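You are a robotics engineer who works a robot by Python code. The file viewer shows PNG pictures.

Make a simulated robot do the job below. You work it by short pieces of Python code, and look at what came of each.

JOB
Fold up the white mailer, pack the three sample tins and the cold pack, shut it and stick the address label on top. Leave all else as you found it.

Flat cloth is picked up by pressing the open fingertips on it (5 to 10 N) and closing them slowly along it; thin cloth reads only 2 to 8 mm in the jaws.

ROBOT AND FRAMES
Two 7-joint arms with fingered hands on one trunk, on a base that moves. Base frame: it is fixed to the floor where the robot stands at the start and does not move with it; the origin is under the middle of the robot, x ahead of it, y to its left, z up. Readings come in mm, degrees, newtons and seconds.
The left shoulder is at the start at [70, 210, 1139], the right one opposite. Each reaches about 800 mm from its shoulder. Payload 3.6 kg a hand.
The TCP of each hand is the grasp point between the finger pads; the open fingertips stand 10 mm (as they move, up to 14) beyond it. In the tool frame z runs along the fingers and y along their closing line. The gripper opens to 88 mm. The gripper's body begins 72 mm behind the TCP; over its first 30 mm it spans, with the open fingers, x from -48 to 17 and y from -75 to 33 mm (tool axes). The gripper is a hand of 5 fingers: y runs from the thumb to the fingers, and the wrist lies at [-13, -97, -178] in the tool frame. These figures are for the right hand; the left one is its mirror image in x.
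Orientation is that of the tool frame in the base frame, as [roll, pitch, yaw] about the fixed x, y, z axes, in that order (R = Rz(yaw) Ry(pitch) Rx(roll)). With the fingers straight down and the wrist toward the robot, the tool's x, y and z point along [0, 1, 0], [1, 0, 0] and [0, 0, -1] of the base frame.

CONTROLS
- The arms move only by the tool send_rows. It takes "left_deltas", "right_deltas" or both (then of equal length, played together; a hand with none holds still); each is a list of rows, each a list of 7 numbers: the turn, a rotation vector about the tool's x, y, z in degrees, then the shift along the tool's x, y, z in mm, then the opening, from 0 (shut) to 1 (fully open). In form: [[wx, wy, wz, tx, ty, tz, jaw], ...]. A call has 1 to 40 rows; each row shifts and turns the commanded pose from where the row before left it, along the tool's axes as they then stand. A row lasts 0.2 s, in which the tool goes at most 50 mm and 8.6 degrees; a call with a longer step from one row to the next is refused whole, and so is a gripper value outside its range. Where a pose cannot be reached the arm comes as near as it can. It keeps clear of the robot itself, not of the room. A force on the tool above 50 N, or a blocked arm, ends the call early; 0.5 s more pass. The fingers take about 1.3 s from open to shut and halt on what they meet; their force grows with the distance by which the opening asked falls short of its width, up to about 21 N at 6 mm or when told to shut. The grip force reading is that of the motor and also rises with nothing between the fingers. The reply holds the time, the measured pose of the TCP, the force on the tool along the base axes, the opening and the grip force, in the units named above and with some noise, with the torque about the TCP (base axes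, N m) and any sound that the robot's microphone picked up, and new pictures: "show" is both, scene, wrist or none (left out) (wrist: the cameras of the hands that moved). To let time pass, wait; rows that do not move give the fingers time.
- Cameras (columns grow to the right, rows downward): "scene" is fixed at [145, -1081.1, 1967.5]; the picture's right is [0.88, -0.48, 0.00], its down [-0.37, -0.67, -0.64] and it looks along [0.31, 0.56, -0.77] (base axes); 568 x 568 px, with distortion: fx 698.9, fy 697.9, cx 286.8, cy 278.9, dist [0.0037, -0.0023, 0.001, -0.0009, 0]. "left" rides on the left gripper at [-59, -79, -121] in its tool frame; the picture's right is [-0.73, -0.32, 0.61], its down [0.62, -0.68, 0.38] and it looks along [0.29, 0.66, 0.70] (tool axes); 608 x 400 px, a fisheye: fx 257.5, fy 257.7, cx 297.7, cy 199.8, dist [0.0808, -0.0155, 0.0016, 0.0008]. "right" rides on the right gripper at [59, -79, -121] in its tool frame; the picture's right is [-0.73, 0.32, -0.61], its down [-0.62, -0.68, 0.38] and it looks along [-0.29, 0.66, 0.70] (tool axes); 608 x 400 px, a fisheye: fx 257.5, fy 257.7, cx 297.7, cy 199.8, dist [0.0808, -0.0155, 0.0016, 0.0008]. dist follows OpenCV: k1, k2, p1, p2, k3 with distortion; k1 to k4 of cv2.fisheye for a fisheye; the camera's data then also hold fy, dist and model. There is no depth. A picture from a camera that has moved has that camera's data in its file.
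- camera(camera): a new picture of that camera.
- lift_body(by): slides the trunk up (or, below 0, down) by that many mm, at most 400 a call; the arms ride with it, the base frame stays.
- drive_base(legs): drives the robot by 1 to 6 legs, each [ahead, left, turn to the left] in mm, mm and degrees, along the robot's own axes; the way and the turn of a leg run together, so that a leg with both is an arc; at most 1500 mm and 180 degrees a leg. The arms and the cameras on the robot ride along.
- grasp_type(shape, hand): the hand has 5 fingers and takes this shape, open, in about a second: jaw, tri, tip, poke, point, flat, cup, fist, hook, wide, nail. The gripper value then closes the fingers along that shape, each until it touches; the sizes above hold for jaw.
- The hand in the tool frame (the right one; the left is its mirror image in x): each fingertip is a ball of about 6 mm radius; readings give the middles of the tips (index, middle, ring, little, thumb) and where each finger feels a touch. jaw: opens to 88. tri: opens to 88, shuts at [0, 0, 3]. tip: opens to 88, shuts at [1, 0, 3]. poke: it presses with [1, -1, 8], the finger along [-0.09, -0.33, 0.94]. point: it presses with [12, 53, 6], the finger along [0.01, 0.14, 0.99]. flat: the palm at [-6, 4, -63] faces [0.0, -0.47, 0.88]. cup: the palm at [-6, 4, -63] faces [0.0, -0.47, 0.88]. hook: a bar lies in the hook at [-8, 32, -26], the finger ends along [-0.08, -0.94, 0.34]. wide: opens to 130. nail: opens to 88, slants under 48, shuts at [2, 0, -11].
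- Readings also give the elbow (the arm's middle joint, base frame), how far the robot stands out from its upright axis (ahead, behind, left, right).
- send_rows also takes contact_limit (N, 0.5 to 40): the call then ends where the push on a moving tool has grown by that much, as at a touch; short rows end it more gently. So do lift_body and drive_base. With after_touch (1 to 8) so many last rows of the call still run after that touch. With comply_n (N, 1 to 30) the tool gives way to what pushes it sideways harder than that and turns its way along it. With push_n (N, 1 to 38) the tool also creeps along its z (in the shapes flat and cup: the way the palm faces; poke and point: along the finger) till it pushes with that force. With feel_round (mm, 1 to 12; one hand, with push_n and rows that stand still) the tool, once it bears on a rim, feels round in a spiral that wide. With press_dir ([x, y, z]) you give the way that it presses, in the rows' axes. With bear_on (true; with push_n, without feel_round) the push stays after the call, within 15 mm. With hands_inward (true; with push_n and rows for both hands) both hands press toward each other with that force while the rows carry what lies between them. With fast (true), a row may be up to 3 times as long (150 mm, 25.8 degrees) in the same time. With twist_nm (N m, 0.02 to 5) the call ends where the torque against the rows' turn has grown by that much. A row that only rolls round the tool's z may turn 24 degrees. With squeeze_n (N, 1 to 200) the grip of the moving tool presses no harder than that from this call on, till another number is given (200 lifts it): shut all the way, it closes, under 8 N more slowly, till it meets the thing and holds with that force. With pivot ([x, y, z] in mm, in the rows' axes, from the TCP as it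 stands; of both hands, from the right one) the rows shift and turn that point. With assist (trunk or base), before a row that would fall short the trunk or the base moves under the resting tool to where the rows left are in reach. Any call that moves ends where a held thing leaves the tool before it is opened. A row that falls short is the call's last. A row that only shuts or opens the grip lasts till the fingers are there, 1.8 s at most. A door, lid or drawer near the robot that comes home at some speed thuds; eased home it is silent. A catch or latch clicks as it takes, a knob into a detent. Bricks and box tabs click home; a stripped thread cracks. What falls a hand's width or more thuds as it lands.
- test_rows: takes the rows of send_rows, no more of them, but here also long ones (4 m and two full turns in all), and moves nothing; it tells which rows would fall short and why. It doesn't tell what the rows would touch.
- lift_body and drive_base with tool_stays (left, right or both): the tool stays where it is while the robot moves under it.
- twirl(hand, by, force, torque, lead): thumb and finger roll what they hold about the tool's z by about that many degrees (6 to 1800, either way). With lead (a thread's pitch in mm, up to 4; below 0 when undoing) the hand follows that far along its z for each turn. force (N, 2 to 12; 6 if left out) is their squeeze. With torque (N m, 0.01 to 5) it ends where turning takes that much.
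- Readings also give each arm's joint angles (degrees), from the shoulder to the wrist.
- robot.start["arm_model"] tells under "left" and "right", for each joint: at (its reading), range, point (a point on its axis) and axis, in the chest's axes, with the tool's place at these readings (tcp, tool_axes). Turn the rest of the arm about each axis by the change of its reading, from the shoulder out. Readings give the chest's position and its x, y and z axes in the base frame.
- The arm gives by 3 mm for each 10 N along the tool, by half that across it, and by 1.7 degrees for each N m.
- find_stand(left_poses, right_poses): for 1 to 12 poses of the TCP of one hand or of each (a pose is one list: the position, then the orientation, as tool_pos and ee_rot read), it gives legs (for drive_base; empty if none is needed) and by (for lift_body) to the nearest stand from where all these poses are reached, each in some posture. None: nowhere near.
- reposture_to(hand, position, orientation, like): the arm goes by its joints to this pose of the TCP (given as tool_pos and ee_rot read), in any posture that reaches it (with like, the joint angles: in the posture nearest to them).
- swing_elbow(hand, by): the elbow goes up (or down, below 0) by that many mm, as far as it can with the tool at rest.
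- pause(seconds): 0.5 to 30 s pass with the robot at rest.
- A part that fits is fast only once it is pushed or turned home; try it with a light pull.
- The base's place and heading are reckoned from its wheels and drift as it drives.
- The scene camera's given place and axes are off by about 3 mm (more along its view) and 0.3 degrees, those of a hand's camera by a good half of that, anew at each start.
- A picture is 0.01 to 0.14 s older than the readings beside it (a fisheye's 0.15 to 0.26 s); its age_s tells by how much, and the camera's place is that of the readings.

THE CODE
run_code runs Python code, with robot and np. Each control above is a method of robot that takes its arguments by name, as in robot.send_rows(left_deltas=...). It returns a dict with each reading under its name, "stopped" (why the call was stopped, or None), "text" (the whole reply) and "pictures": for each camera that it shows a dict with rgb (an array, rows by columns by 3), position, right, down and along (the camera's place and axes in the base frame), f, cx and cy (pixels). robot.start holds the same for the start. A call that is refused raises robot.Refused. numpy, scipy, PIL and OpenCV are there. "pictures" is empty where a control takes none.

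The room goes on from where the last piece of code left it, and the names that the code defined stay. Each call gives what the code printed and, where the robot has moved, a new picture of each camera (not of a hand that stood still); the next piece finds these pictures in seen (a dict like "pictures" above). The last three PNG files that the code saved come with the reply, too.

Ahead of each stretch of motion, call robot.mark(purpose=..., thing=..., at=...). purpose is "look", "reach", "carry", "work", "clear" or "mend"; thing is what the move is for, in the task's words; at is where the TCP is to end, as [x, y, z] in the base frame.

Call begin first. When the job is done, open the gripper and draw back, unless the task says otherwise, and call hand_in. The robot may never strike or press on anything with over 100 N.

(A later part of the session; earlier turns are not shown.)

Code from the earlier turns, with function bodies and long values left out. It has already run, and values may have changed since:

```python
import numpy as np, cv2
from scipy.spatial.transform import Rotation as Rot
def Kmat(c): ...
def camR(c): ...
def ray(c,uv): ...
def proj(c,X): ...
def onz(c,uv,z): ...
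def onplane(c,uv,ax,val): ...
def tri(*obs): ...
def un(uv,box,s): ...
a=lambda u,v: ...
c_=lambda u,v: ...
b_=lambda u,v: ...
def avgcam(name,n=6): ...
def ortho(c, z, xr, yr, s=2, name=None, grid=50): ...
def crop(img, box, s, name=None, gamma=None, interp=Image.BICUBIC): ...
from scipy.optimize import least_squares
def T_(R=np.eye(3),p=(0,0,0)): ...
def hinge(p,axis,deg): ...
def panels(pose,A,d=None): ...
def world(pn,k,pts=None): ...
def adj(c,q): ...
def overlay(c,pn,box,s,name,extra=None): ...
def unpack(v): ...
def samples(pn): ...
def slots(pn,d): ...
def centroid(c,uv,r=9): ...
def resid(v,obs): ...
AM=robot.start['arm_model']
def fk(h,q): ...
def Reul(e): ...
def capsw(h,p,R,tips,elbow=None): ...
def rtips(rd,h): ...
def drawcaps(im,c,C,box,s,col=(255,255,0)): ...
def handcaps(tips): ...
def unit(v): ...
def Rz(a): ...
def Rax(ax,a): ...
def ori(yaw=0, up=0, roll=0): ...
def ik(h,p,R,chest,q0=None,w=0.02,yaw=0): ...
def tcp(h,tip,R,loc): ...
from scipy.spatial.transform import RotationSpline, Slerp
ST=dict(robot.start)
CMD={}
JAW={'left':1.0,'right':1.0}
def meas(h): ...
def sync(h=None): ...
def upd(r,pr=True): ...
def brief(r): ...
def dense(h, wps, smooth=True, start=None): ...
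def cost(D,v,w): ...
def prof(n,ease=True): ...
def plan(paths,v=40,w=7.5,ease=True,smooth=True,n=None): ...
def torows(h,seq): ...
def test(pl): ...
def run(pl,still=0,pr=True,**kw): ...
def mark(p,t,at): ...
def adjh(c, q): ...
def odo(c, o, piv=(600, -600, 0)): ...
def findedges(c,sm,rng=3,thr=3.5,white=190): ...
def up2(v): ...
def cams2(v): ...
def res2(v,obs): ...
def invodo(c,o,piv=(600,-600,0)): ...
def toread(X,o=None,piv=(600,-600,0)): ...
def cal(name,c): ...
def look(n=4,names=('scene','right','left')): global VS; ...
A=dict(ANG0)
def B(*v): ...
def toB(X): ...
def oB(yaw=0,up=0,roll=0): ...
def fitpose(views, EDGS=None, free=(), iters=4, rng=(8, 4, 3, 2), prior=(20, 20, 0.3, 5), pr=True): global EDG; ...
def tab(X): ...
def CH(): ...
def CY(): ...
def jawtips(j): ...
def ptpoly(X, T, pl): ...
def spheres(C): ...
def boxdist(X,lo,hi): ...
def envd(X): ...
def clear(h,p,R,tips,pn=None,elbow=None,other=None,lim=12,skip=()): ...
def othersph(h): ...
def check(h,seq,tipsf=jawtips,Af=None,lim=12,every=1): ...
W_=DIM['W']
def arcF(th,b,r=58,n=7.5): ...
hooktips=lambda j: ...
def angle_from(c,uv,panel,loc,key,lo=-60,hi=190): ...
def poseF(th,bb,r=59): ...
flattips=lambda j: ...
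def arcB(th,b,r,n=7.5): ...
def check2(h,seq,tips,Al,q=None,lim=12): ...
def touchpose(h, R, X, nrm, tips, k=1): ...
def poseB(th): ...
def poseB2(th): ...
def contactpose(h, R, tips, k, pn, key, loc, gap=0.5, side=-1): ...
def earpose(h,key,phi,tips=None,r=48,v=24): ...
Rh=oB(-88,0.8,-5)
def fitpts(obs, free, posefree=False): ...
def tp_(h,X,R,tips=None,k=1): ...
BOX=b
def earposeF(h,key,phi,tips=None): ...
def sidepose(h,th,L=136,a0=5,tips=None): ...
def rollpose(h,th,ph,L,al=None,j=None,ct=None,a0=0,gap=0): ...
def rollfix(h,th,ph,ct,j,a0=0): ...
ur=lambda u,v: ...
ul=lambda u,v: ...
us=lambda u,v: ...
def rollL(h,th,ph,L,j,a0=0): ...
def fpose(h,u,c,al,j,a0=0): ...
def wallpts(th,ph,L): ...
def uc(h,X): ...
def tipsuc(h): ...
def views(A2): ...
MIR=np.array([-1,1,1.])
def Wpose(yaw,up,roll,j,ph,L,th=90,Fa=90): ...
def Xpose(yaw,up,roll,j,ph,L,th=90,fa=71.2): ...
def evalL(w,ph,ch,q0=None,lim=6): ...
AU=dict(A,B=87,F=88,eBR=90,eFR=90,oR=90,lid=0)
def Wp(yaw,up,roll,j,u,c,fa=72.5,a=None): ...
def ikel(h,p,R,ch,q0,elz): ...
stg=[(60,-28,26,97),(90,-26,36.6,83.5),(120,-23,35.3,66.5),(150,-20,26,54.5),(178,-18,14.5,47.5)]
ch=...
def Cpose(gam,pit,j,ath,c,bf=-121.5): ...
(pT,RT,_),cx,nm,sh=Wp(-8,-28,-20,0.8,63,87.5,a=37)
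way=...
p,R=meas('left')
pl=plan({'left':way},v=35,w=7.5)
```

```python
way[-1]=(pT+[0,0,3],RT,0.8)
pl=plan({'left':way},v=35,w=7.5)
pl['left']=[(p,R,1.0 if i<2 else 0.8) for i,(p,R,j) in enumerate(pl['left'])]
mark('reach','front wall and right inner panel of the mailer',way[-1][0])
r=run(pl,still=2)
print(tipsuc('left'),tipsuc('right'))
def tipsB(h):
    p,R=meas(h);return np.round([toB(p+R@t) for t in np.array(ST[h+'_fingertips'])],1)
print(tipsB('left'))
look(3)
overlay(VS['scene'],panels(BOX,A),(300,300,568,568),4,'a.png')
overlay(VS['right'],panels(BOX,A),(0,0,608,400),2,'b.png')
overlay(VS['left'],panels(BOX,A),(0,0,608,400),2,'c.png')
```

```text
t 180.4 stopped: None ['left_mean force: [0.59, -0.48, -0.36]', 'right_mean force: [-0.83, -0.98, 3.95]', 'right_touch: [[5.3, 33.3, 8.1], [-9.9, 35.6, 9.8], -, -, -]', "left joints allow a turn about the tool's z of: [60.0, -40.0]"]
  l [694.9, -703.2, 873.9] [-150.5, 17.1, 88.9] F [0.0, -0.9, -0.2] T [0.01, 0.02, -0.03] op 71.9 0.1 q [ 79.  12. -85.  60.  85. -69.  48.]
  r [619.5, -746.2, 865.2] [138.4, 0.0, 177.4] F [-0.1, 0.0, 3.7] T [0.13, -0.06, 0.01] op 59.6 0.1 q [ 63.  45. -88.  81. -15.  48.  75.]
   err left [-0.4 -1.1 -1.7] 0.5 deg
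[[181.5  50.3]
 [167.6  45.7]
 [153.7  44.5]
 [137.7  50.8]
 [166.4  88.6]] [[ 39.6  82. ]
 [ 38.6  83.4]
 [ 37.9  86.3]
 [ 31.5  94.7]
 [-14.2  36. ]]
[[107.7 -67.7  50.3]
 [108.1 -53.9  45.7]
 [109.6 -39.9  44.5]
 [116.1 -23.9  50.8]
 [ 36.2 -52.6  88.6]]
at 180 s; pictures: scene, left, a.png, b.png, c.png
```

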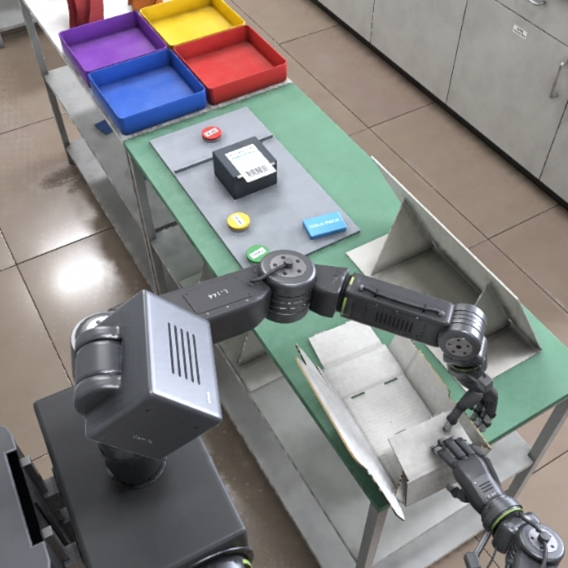

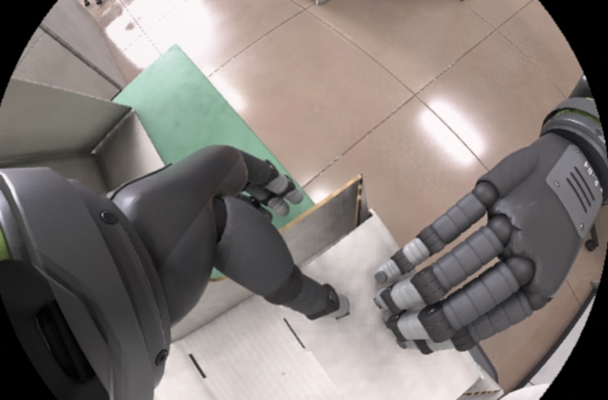

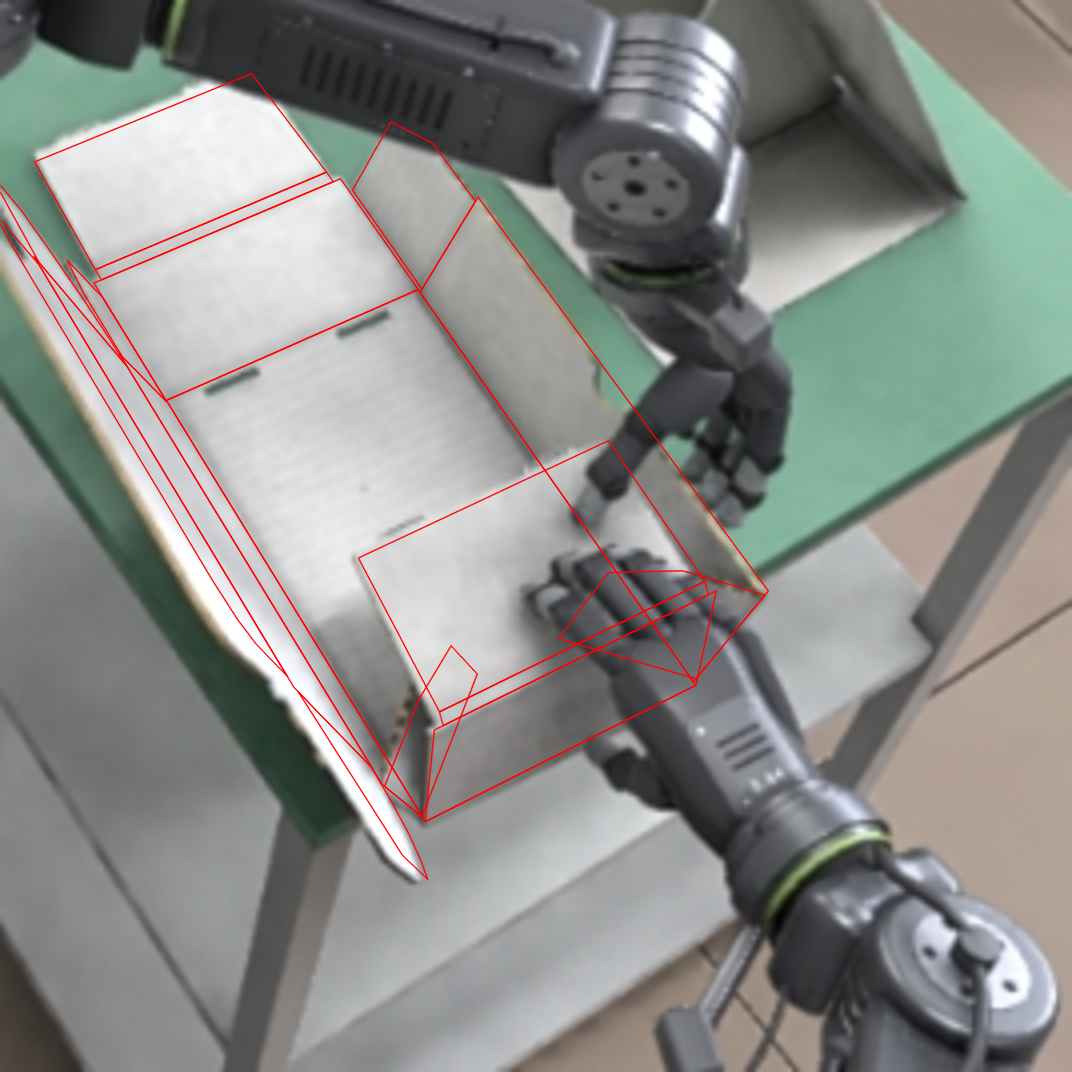

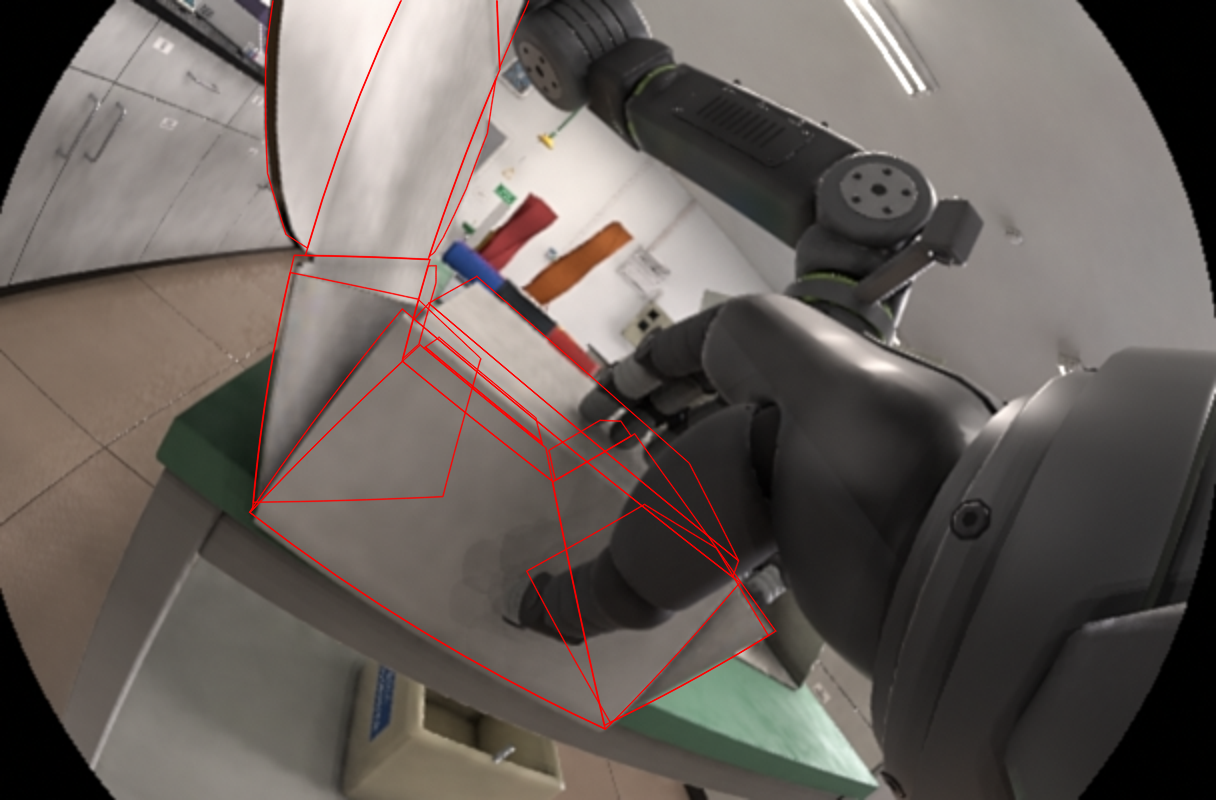

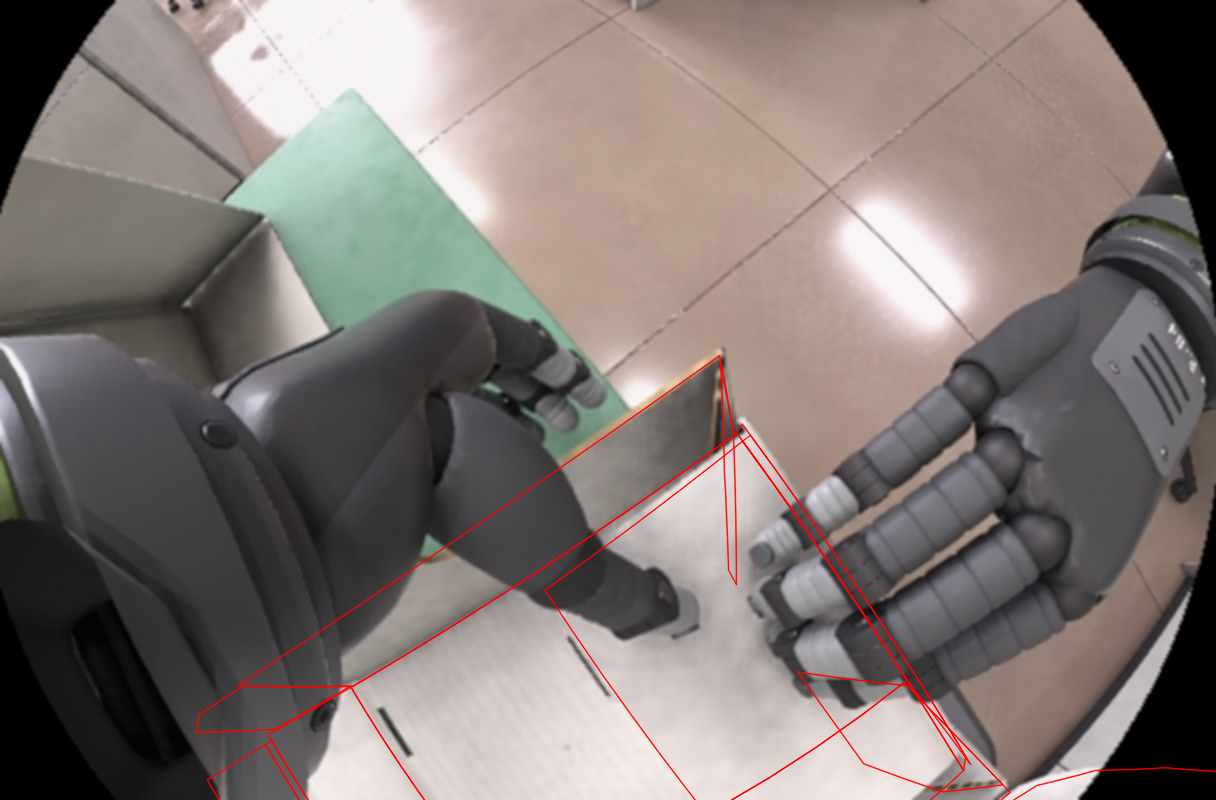

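```python
print(ST['left_elbow'],toB(np.array(ST['left_elbow'])))
sC,tt=Cpose(28,5,1.0,-118,46,bf=-126);print(tt)
p0,R0=meas('right')
sl=Slerp([0,1],Rot.from_matrix([R0,sC[1]]))
way=[(p0+Rz(BOX[3])@np.array([0,-14,12]),R0,0.66),(B(-15,-160,80),sl(0.15).as_matrix(),1.0),(B(-55,-185,58),sl(0.6).as_matrix(),1.0),(sC[0]+Rz(BOX[3])@np.array([-8,-52,-2]),sl(0.97).as_matrix(),1.0),sC]
sync('right')
pl=plan({'right':way},v=30,w=7.5);pl['right']=[(p,R,0.66 if i<2 else 1.0) for i,(p,R,j) in enumerate(pl['right'])]
t=test(pl)
q=check2('right',pl['right'],jawtips,[dict(B=62,oR=92,sR=35,iR=40,eBR=100,eFR=100)]*40,lim=10)
```

```text
[484.6, -431.3, 1087.3] [-148.8  205.1  284.3]
[[ -30. -126.   51.]
 [ -29. -127.   37.]
 [ -31. -130.   23.]
 [ -41. -145.   12.]
 [-118.  -81.   46.]]
test 19 rows: every row is in reach
right fingertips at the last pose, as now bent (base frame): [[576.0, -759.0, 853.0], [574.0, -761.0, 839.0], [573.0, -765.0, 826.0], [568.0, -776.0, 814.0], [514.0, -724.0, 848.0]]
0 {'B': 62, 'oR': 92, 'sR': 35, 'iR': 40, 'eBR': 100, 'eFR': 100} [   1. -110.   70.] q [ 64.  46. -87.  81. -16.  49.  76.] e0 m32 ['iR-t0 -1']
1 {'B': 62, 'oR': 92, 'sR': 35, 'iR': 40, 'eBR': 100, 'eFR': 100} [  -0. -126.   76.] q [ 62.  48. -86.  82. -14.  50.  76.] e0 m31 ['iR-t0 10']
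2 {'B': 62, 'oR': 92, 'sR': 35, 'iR': 40, 'eBR': 100, 'eFR': 100} [  -8. -148.   79.] q [ 59.  52. -83.  85.  -9.  50.  77.] e0 m31 []
3 {'B': 62, 'oR': 92, 'sR': 35, 'iR': 40, 'eBR': 100, 'eFR': 100} [ -16. -161.   80.] q [ 55.  56. -81.  87.  -4.  48.  77.] e0 m33 []
4 {'B': 62, 'oR': 92, 'sR': 35, 'iR': 40, 'eBR': 100, 'eFR': 100} [ -22. -167.   79.] q [ 51.  58. -79.  89.   1.  46.  77.] e0 m35 []
5 {'B': 62, 'oR': 92, 'sR': 35, 'iR': 40, 'eBR': 100, 'eFR': 100} [ -28. -172.   76.] q [ 46.  59. -77.  92.   7.  44.  76.] e0 m37 []
6 {'B': 62, 'oR': 92, 'sR': 35, 'iR': 40, 'eBR': 100, 'eFR': 100} [ -34. -176.   72.] q [ 42.  61. -74.  94.  13.  42.  75.] e0 m39 []
7 {'B': 62, 'oR': 92, 'sR': 35, 'iR': 40, 'eBR': 100, 'eFR': 100} [ -40. -180.   68.] q [ 37.  62. -72.  96.  19.  39.  73.] e0 m42 []
8 {'B': 62, 'oR': 92, 'sR': 35, 'iR': 40, 'eBR': 100, 'eFR': 100} [ -46. -183.   64.] q [ 31.  62. -69.  99.  26.  37.  70.] e0 m44 []
9 {'B': 62, 'oR': 92, 'sR': 35, 'iR': 40, 'eBR': 100, 'eFR': 100} [ -51. -185.   60.] q [ 26.  63. -65. 101.  33.  35.  67.] e0 m43 []
10 {'B': 62, 'oR': 92, 'sR': 35, 'iR': 40, 'eBR': 100, 'eFR': 100} [ -57. -185.   57.] q [ 20.  63. -61. 104.  41.  33.  63.] e0 m40 []
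11 {'B': 62, 'oR': 92, 'sR': 35, 'iR': 40, 'eBR': 100, 'eFR': 100} [ -63. -183.   54.] q [ 14.  62. -57. 107.  50.  31.  57.] e0 m37 []
12 {'B': 62, 'oR': 92, 'sR': 35, 'iR': 40, 'eBR': 100, 'eFR': 100} [ -69. -179.   51.] q [  7.  60. -52. 110.  59.  29.  51.] e0 m34 []
13 {'B': 62, 'oR': 92, 'sR': 35, 'iR': 40, 'eBR': 100, 'eFR': 100} [ -75. -174.   48.] q [  1.  58. -48. 113.  70.  27.  42.] e0 m31 []
14 {'B': 62, 'oR': 92, 'sR': 35, 'iR': 40, 'eBR': 100, 'eFR': 100} [ -79. -167.   45.] q [ -3.  55. -44. 116.  83.  26.  32.] e0 m28 []
15 {'B': 62, 'oR': 92, 'sR': 35, 'iR': 40, 'eBR': 100, 'eFR': 100} [ -82. -160.   44.] q [ -5.  53. -44. 119.  97.  28.  20.] e0 m25 []
16 {'B': 62, 'oR': 92, 'sR': 35, 'iR': 40, 'eBR': 100, 'eFR': 100} [ -81. -137.   44.] q [ -3.  49. -47. 120. 108.  31.  10.] e0 m24 []
17 {'B': 62, 'oR': 92, 'sR': 35, 'iR': 40, 'eBR': 100, 'eFR': 100} [ -77. -115.   45.] q [ -0.  45. -50. 120. 113.  33.   3.] e0 m24 []
18 {'B': 62, 'oR': 92, 'sR': 35, 'iR': 40, 'eBR': 100, 'eFR': 100} [ -74. -105.   46.] q [  1.  44. -51. 120. 116.  34.   1.] e0 m24 ['oR-t0 6']
at 180 s; pictures: scene
```

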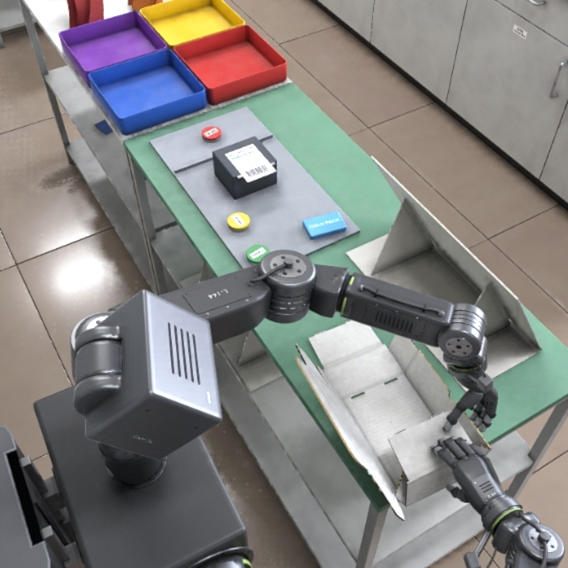

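```python
mark('reach','front wall and right inner panel of the mailer',meas('left')[0])
r=robot.swing_elbow(hand='left',by=105);upd(r);print(toB(np.array(ST['left_elbow'])),meas('left')[0]-CMD['left'][0])
sync('right')
mark('reach','back wall and right side wall of the mailer',sC[0])
r=run(pl,still=2)
print(tipsB('left'),tipsB('right'),toB(np.array(ST['left_elbow'])))
look(3)
overlay(VS['scene'],panels(BOX,A),(300,300,568,568),4,'a.png')
overlay(VS['right'],panels(BOX,A),(0,0,608,400),2,'b.png')
overlay(VS['left'],panels(BOX,A),(0,0,608,400),2,'c.png')
```

```text
t 181.9 stopped: None ['right_touch: [-, [-9.9, 34.7, 10.0], -, -, -]']
  l [695.2, -703.3, 873.8] [-150.6, 17.2, 88.9] F [0.8, -0.3, -0.9] T [0.02, -0.02, -0.01] op 71.9 0.1 q [ 102.    4. -135.   60.  137.  -44.   36.]
  r [619.5, -746.4, 865.5] [138.4, 0.0, 177.4] F [-1.1, -0.5, 5.0] T [0.19, -0.09, 0.02] op 59.2 0.0 q [ 63.  44. -88.  80. -15.  48.  74.]
[-142.   166.8  389.8] [-0.1 -1.2 -1.8]
t 186.1 stopped: None ['left_mean force: [0.2, -0.23, 1.49]', 'left_touch: [-, -, -, -, [3.1, -40.5, 6.1]]', 'right_mean force: [0.08, 0.57, -0.37]', "right joints allow a turn about the tool's z of: [40.0, -290.0]"]
  l [695.0, -703.3, 874.2] [-150.4, 17.1, 88.9] F [0.6, -0.2, 2.1] T [0.06, 0.02, 0.0] op 70.2 0.0 q [ 102.    4. -134.   60.  137.  -45.   36.]
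  r [542.4, -743.2, 847.6] [175.7, -84.7, 63.7] F [-1.0, 0.2, 0.2] T [0.01, -0.04, -0.01] op 82.2 0.0 q [ -1.  42. -49. 119. 114.  32.   0.]
   err right [-2.   1.5 -1.5] 0.5 deg
[[107.7 -67.8  50.6]
 [108.2 -54.   46. ]
 [109.7 -40.1  44.8]
 [116.2 -24.   51. ]
 [ 36.4 -51.2  89. ]] [[ -33.6 -122.4   49.9]
 [ -31.2 -124.6   35.9]
 [ -32.4 -129.7   22.5]
 [ -42.6 -143.2    9.9]
 [-120.1  -79.7   43.8]] [-142.6  168.6  388.4]
at 186 s; pictures: scene, right, a.png, b.png, c.png
```

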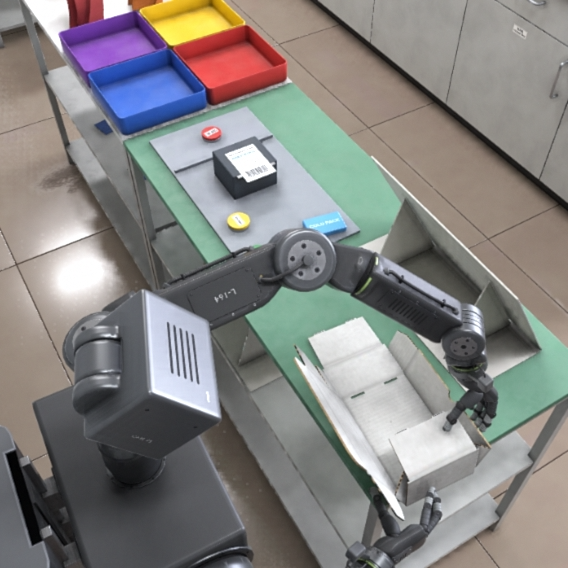

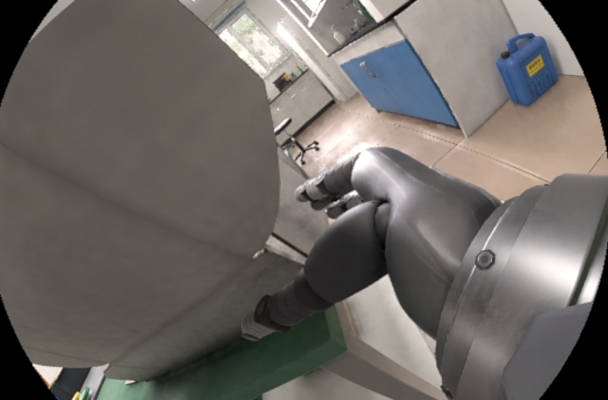

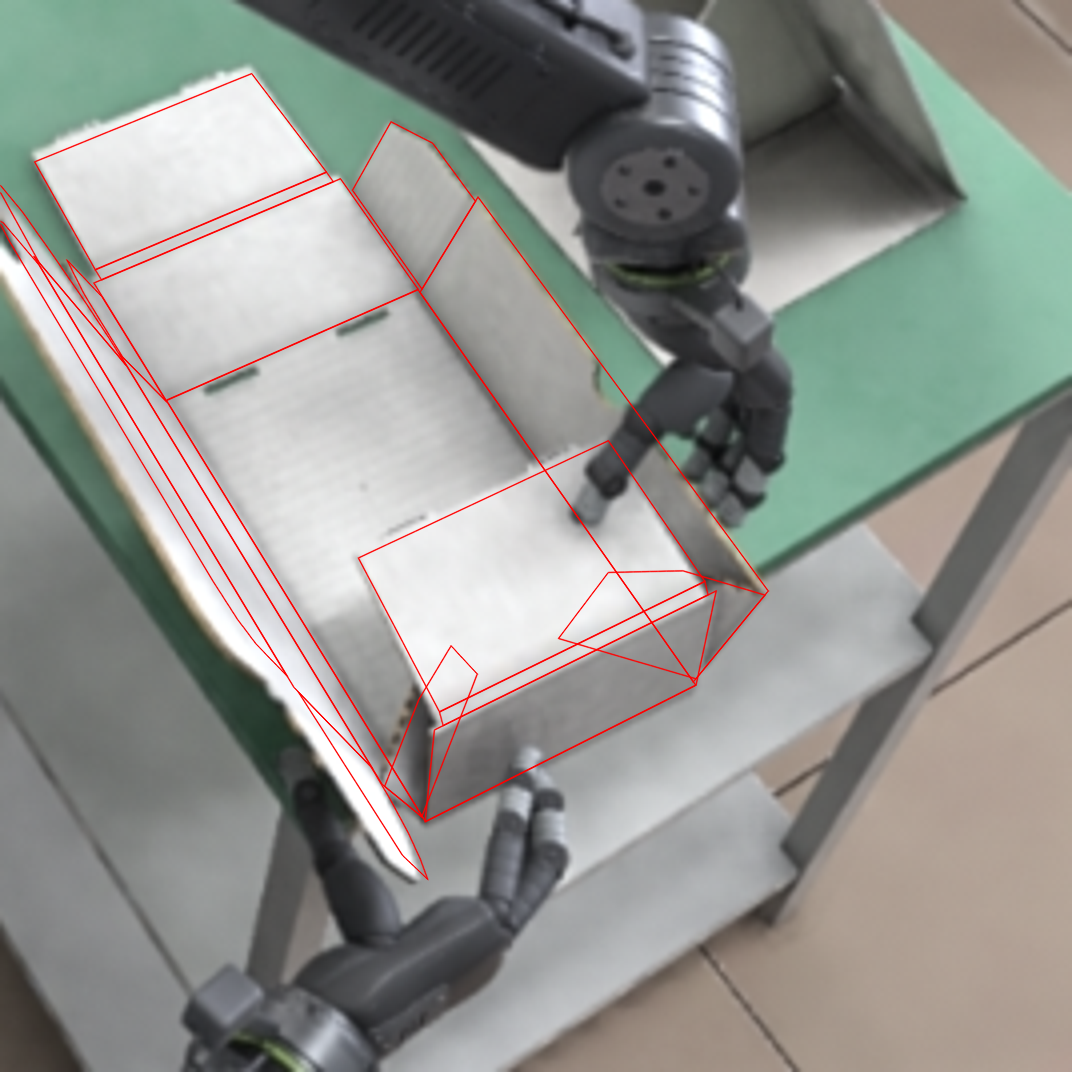

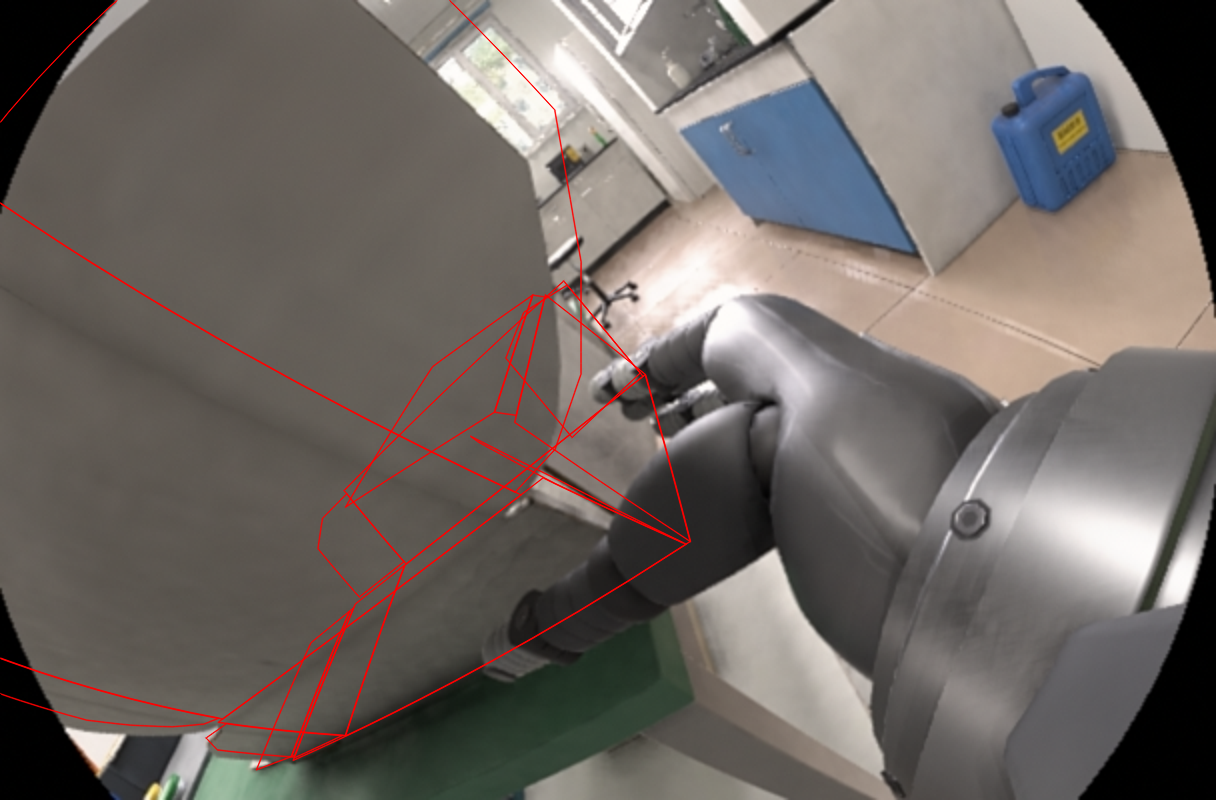

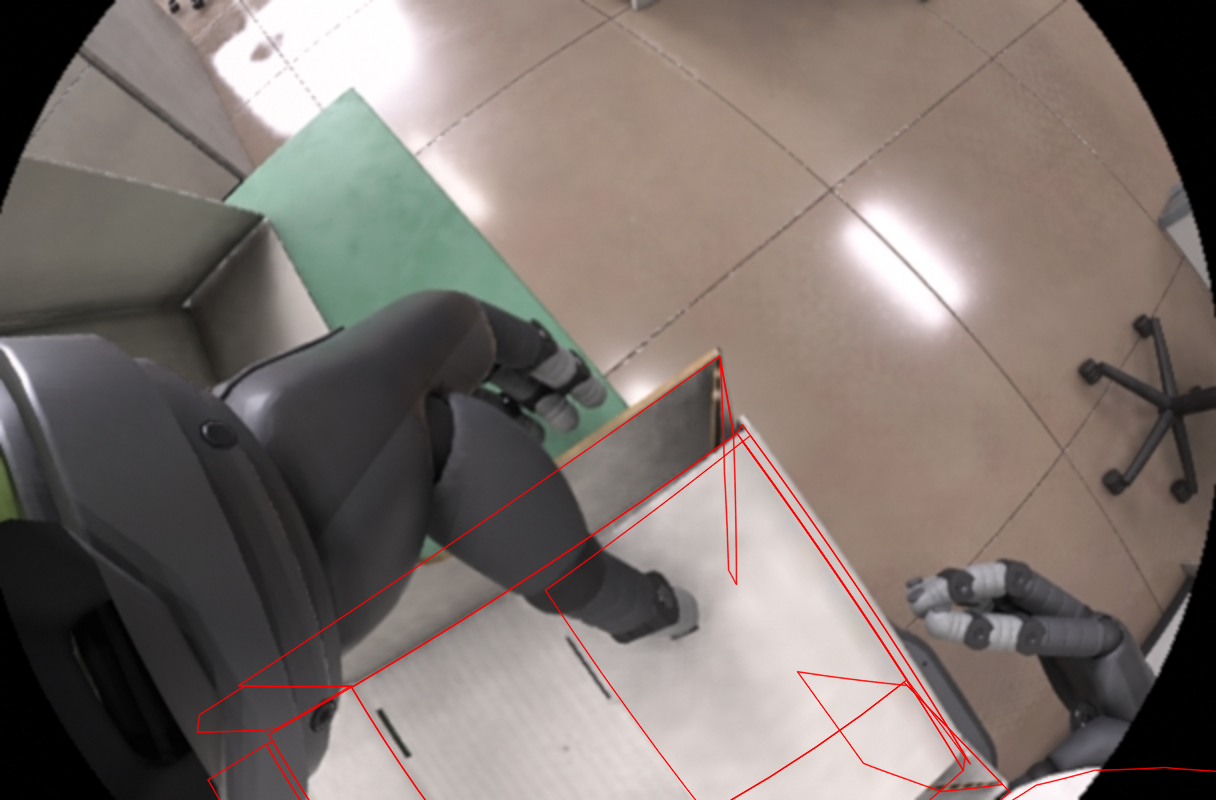

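```python
sync('left');sync('right')
l1=Wp(-8,-28,-20,0.8,38,99,fa=97)[0];l2=Wp(-8,-28,-20,0.8,38,98,fa=74.2)[0]
r1=Cpose(28,5,1.0,-107,46,bf=-123.5)[0];r2=Cpose(28,5,1.0,-82,46,bf=-123)[0]
pa=plan({'left':[l1],'right':[r1]},v=10,n=4,ease=False)
c0={h:CMD[h] for h in CMD};CMD['left']=l1[:2];CMD['right']=r1[:2]
pb=plan({'left':[l2],'right':[r2]},v=8,n=5);CMD.update(c0)
pl={h:pa[h]+pb[h] for h in pa};t=test(pl)
mark('work','front and back walls of the mailer',l2[0])
if 'every row is in reach' in t['text']: r=run(pl,still=2)
print(tipsB('left'),tipsB('right'),toB(np.array(ST['left_elbow'])))
def views(A2):
    look(3);pn=panels(BOX,A2)
    overlay(VS['scene'],pn,(300,300,568,568),4,'a.png');overlay(VS['right'],pn,(0,0,608,400),2,'b.png');overlay(VS['left'],pn,(0,0,608,400),2,'c.png')
views(dict(AU,B=85,F=87,sR=32,iR=34))
```

```text
test 9 rows: every row is in reach
left fingertips at the last pose, as now bent (base frame): [[699.0, -737.0, 863.0], [699.0, -724.0, 858.0], [702.0, -709.0, 856.0], [709.0, -694.0, 863.0], [628.0, -718.0, 901.0]]
right fingertips at the last pose, as now bent (base frame): [[623.0, -766.0, 854.0], [625.0, -769.0, 840.0], [624.0, -773.0, 826.0], [613.0, -786.0, 815.0], [539.0, -719.0, 849.0]]
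t 188.9 stopped: None ['left_mean force: [1.27, -0.42, 0.86]', 'left_touch: [[-4.9, 37.6, 4.7], -, -, -, [3.4, -40.0, 5.7]]', 'right_mean force: [-1.37, -0.2, -0.23]', 'right_touch: [-, -, -, -, [1.4, -46.3, 3.2]]', "left joints allow a turn about the tool's z of: [80.0, -50.0]", "right joints allow a turn about the tool's z of: [30.0, -300.0]"]
  l [666.0, -724.5, 882.3] [-150.5, 17.7, 88.9] F [0.3, -0.2, 0.7] T [-0.01, 0.05, -0.01] op 70.1 0.1 q [ 100.    9. -122.   70.  117.  -48.   51.]
  r [582.5, -747.0, 849.2] [-176.7, -84.8, 55.7] F [-1.1, 0.3, 1.8] T [0.0, -0.01, 0.06] op 87.1 0.0 q [  6.  41. -49. 116. 123.  30.  -4.]
   err left [ 0.2  1.3 -0.8] 0.2 deg
   err right [ 2.  -3.6  0.1] 0.5 deg
[[ 79.8 -90.6  58.9]
 [ 80.2 -76.4  54.9]
 [ 81.8 -62.9  52.8]
 [ 88.3 -46.8  58.9]
 [  8.4 -73.6  97. ]] [[   6.5 -124.7   51. ]
 [   8.8 -126.8   36.9]
 [   7.4 -131.8   23.5]
 [  -3.  -145.1   10.9]
 [ -80.3  -81.    46. ]] [-142.6  189.5  378.7]
at 189 s; pictures: scene, right, left, a.png, b.png, c.png
```

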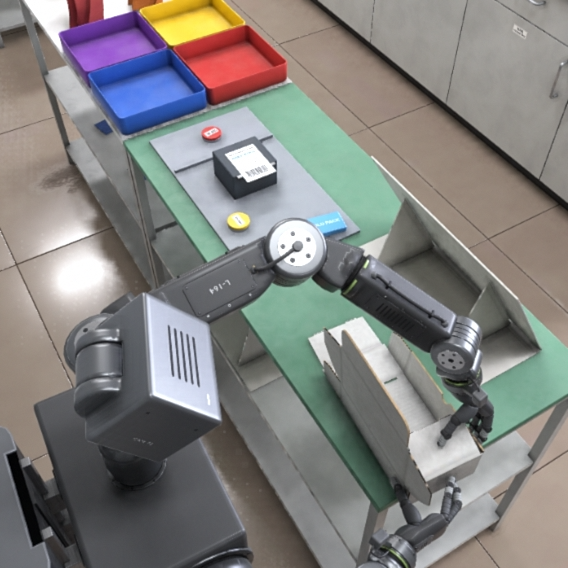

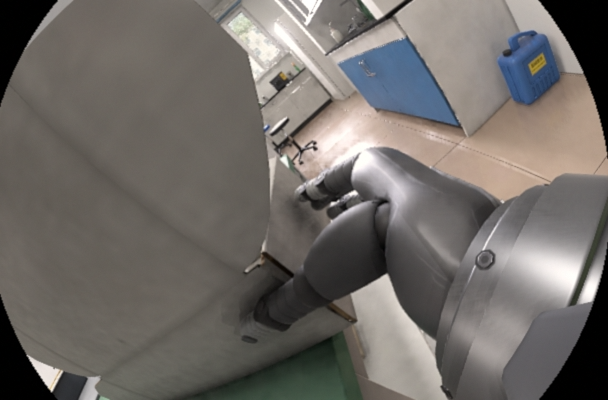

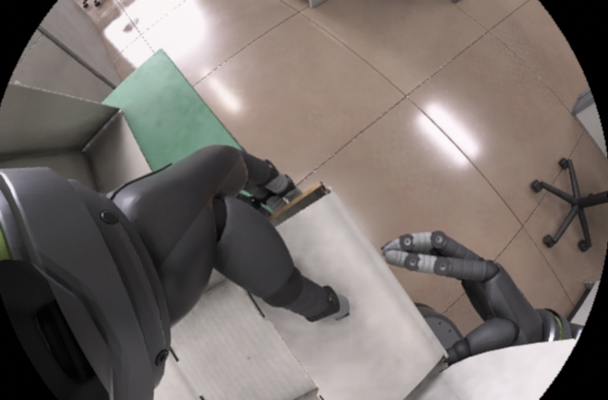

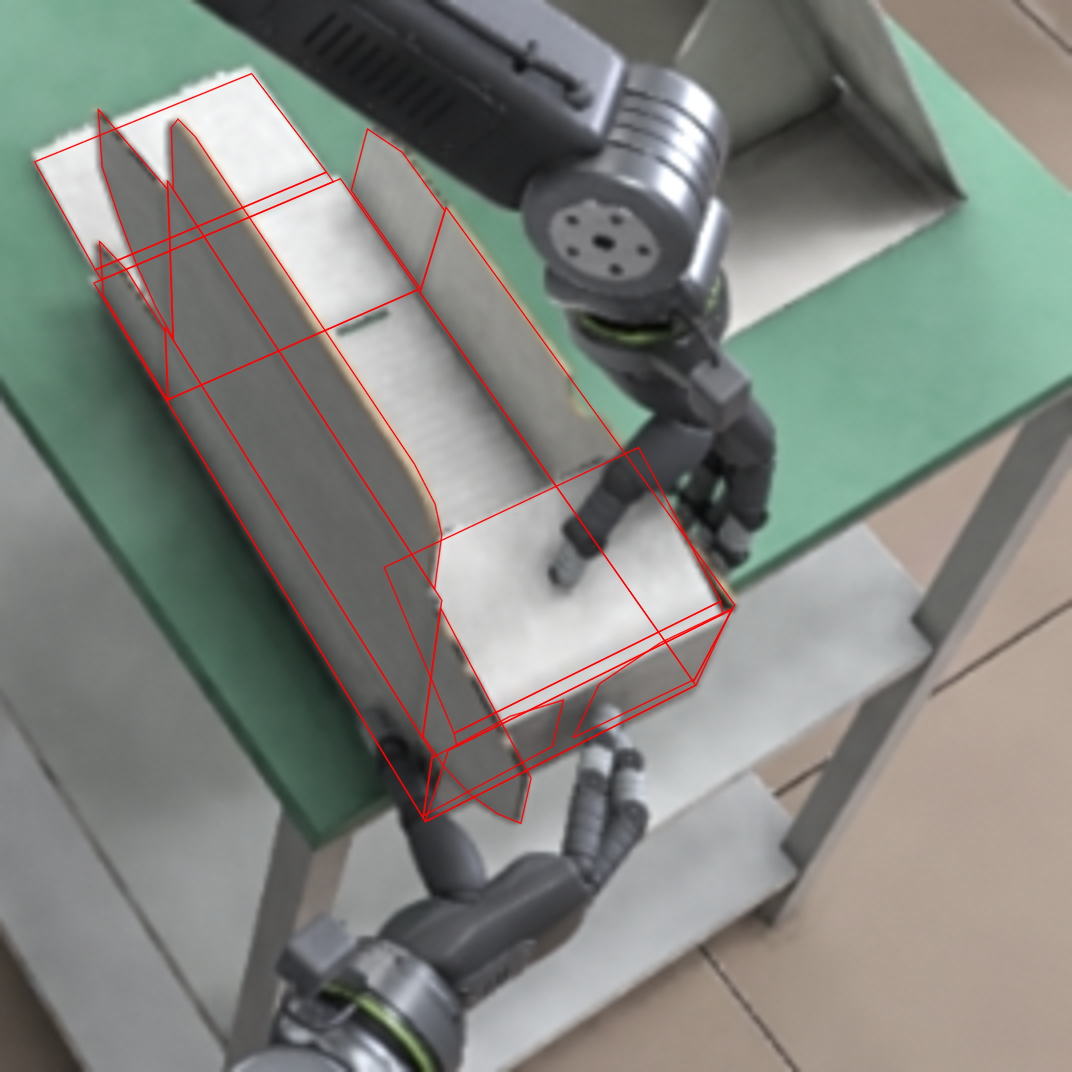

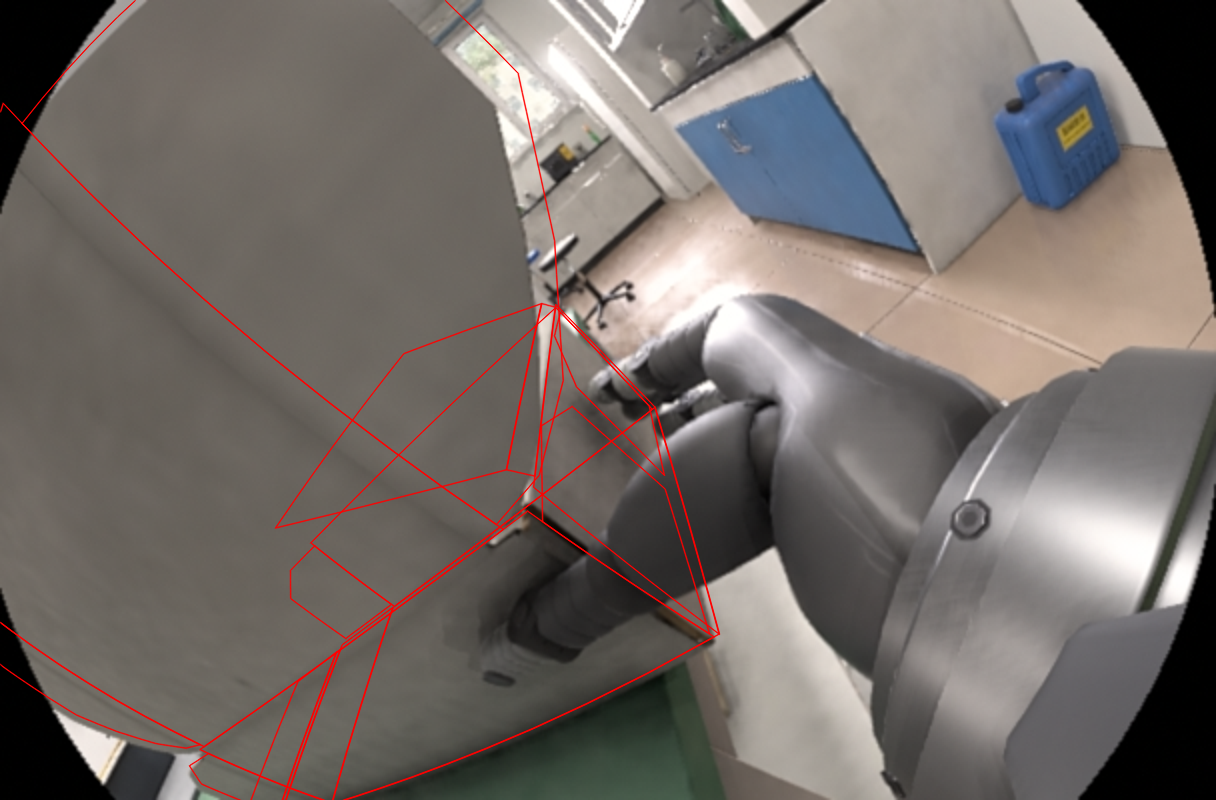

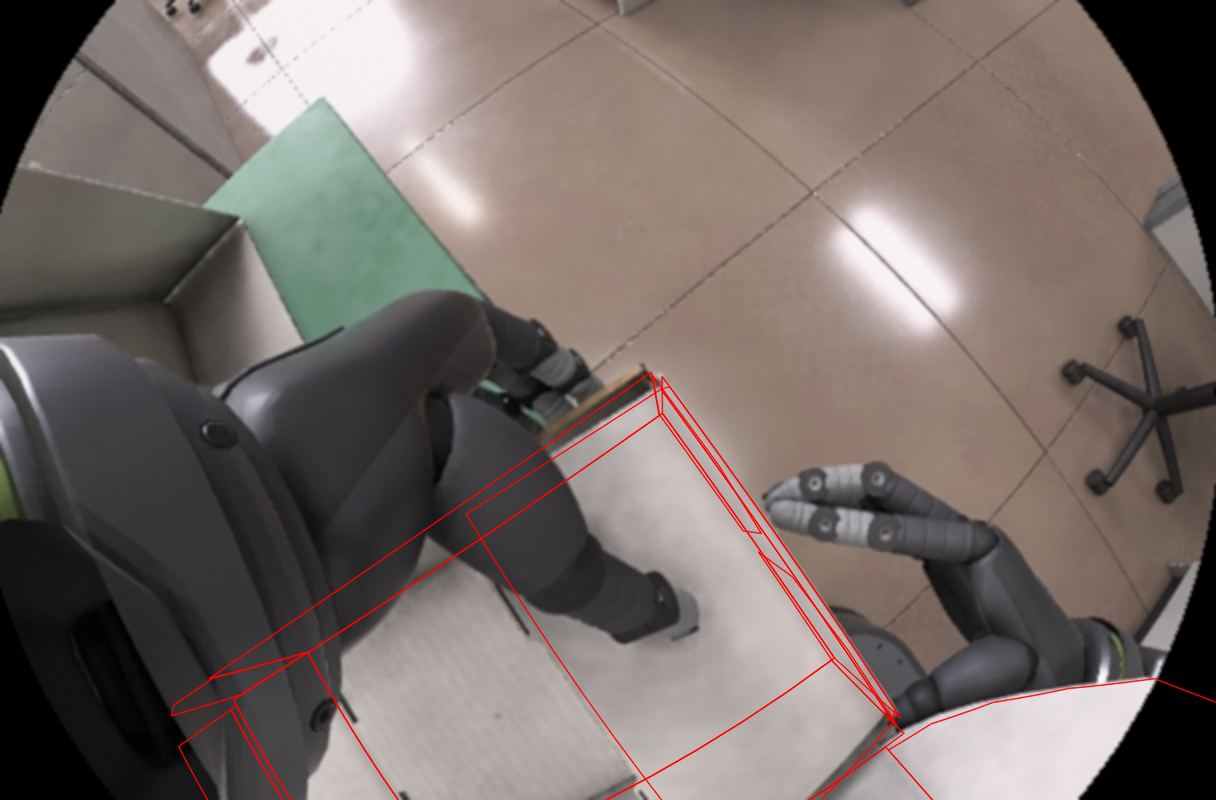

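```python
sync('left');sync('right')
ls=[Wp(-8,up,-20,0.8,u,c,fa=fa)[0] for up,u,c,fa in [(-27,39,83.5,72.2),(-25,36.5,67,71.6)]]
r2=Cpose(28,5,1.0,-80,46,bf=-121.3)[0]
pl=plan({'left':ls,'right':[r2]},v=8,w=4);t=test(pl)
mark('work','right inner wall of the mailer',ls[-1][0])
if 'every row is in reach' in t['text']: r=run(pl,still=2)
print(tipsB('left'),tipsB('right'),toB(np.array(ST['left_elbow'])))
views(dict(AU,B=85,F=87,sR=60,iR=60))
```

```text
test 5 rows: every row is in reach
left fingertips at the last pose, as now bent (base frame): [[697.0, -740.0, 836.0], [697.0, -726.0, 832.0], [700.0, -713.0, 830.0], [706.0, -697.0, 837.0], [623.0, -721.0, 870.0]]
right fingertips at the last pose, as now bent (base frame): [[623.0, -761.0, 854.0], [626.0, -764.0, 840.0], [625.0, -768.0, 827.0], [613.0, -781.0, 815.0], [538.0, -713.0, 849.0]]
t 191.0 stopped: None ['left_mean force: [0.67, 1.58, 3.27]', 'left_touch: [[-4.7, 31.9, 6.2], -, [23.2, 30.6, 2.0], -, [0.8, -39.5, 6.9]]', 'right_mean force: [-1.17, -1.14, 0.31]', 'right_touch: [[5.0, 46.0, 7.4], -, -, -, [1.4, -44.2, 3.7]]', "left joints allow a turn about the tool's z of: [80.0, -60.0]", "right joints allow a turn about the tool's z of: [30.0, -300.0]"]
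  l [662.7, -727.5, 856.5] [-153.5, 18.6, 88.2] F [0.8, 1.4, 3.5] T [0.02, 0.03, -0.07] op 66.4 1.3 q [  96.   10. -119.   72.  107.  -44.   57.]
  r [581.4, -740.3, 849.3] [179.2, -85.3, 60.2] F [-0.6, -1.2, 2.0] T [0.0, 0.04, -0.05] op 81.2 0.0 q [  6.  40. -49. 115. 121.  29.  -2.]
   err left [ 0.6 -0.3  2.4] 0.6 deg
   err right [-1.2  1.5  0.2] 0.3 deg
[[ 74.6 -92.5  37.2]
 [ 76.1 -79.6  31.7]
 [ 74.7 -65.   31.4]
 [ 78.2 -50.1  35.4]
 [  4.4 -77.   70.2]] [[   6.  -119.2   51. ]
 [   7.6 -119.8   37.3]
 [   6.4 -124.7   23.9]
 [  -3.8 -138.1   11.2]
 [ -81.3  -74.5   46.8]] [-144.2  200.3  355.9]
at 191 s; pictures: scene, right, left, a.png, b.png, c.png
```

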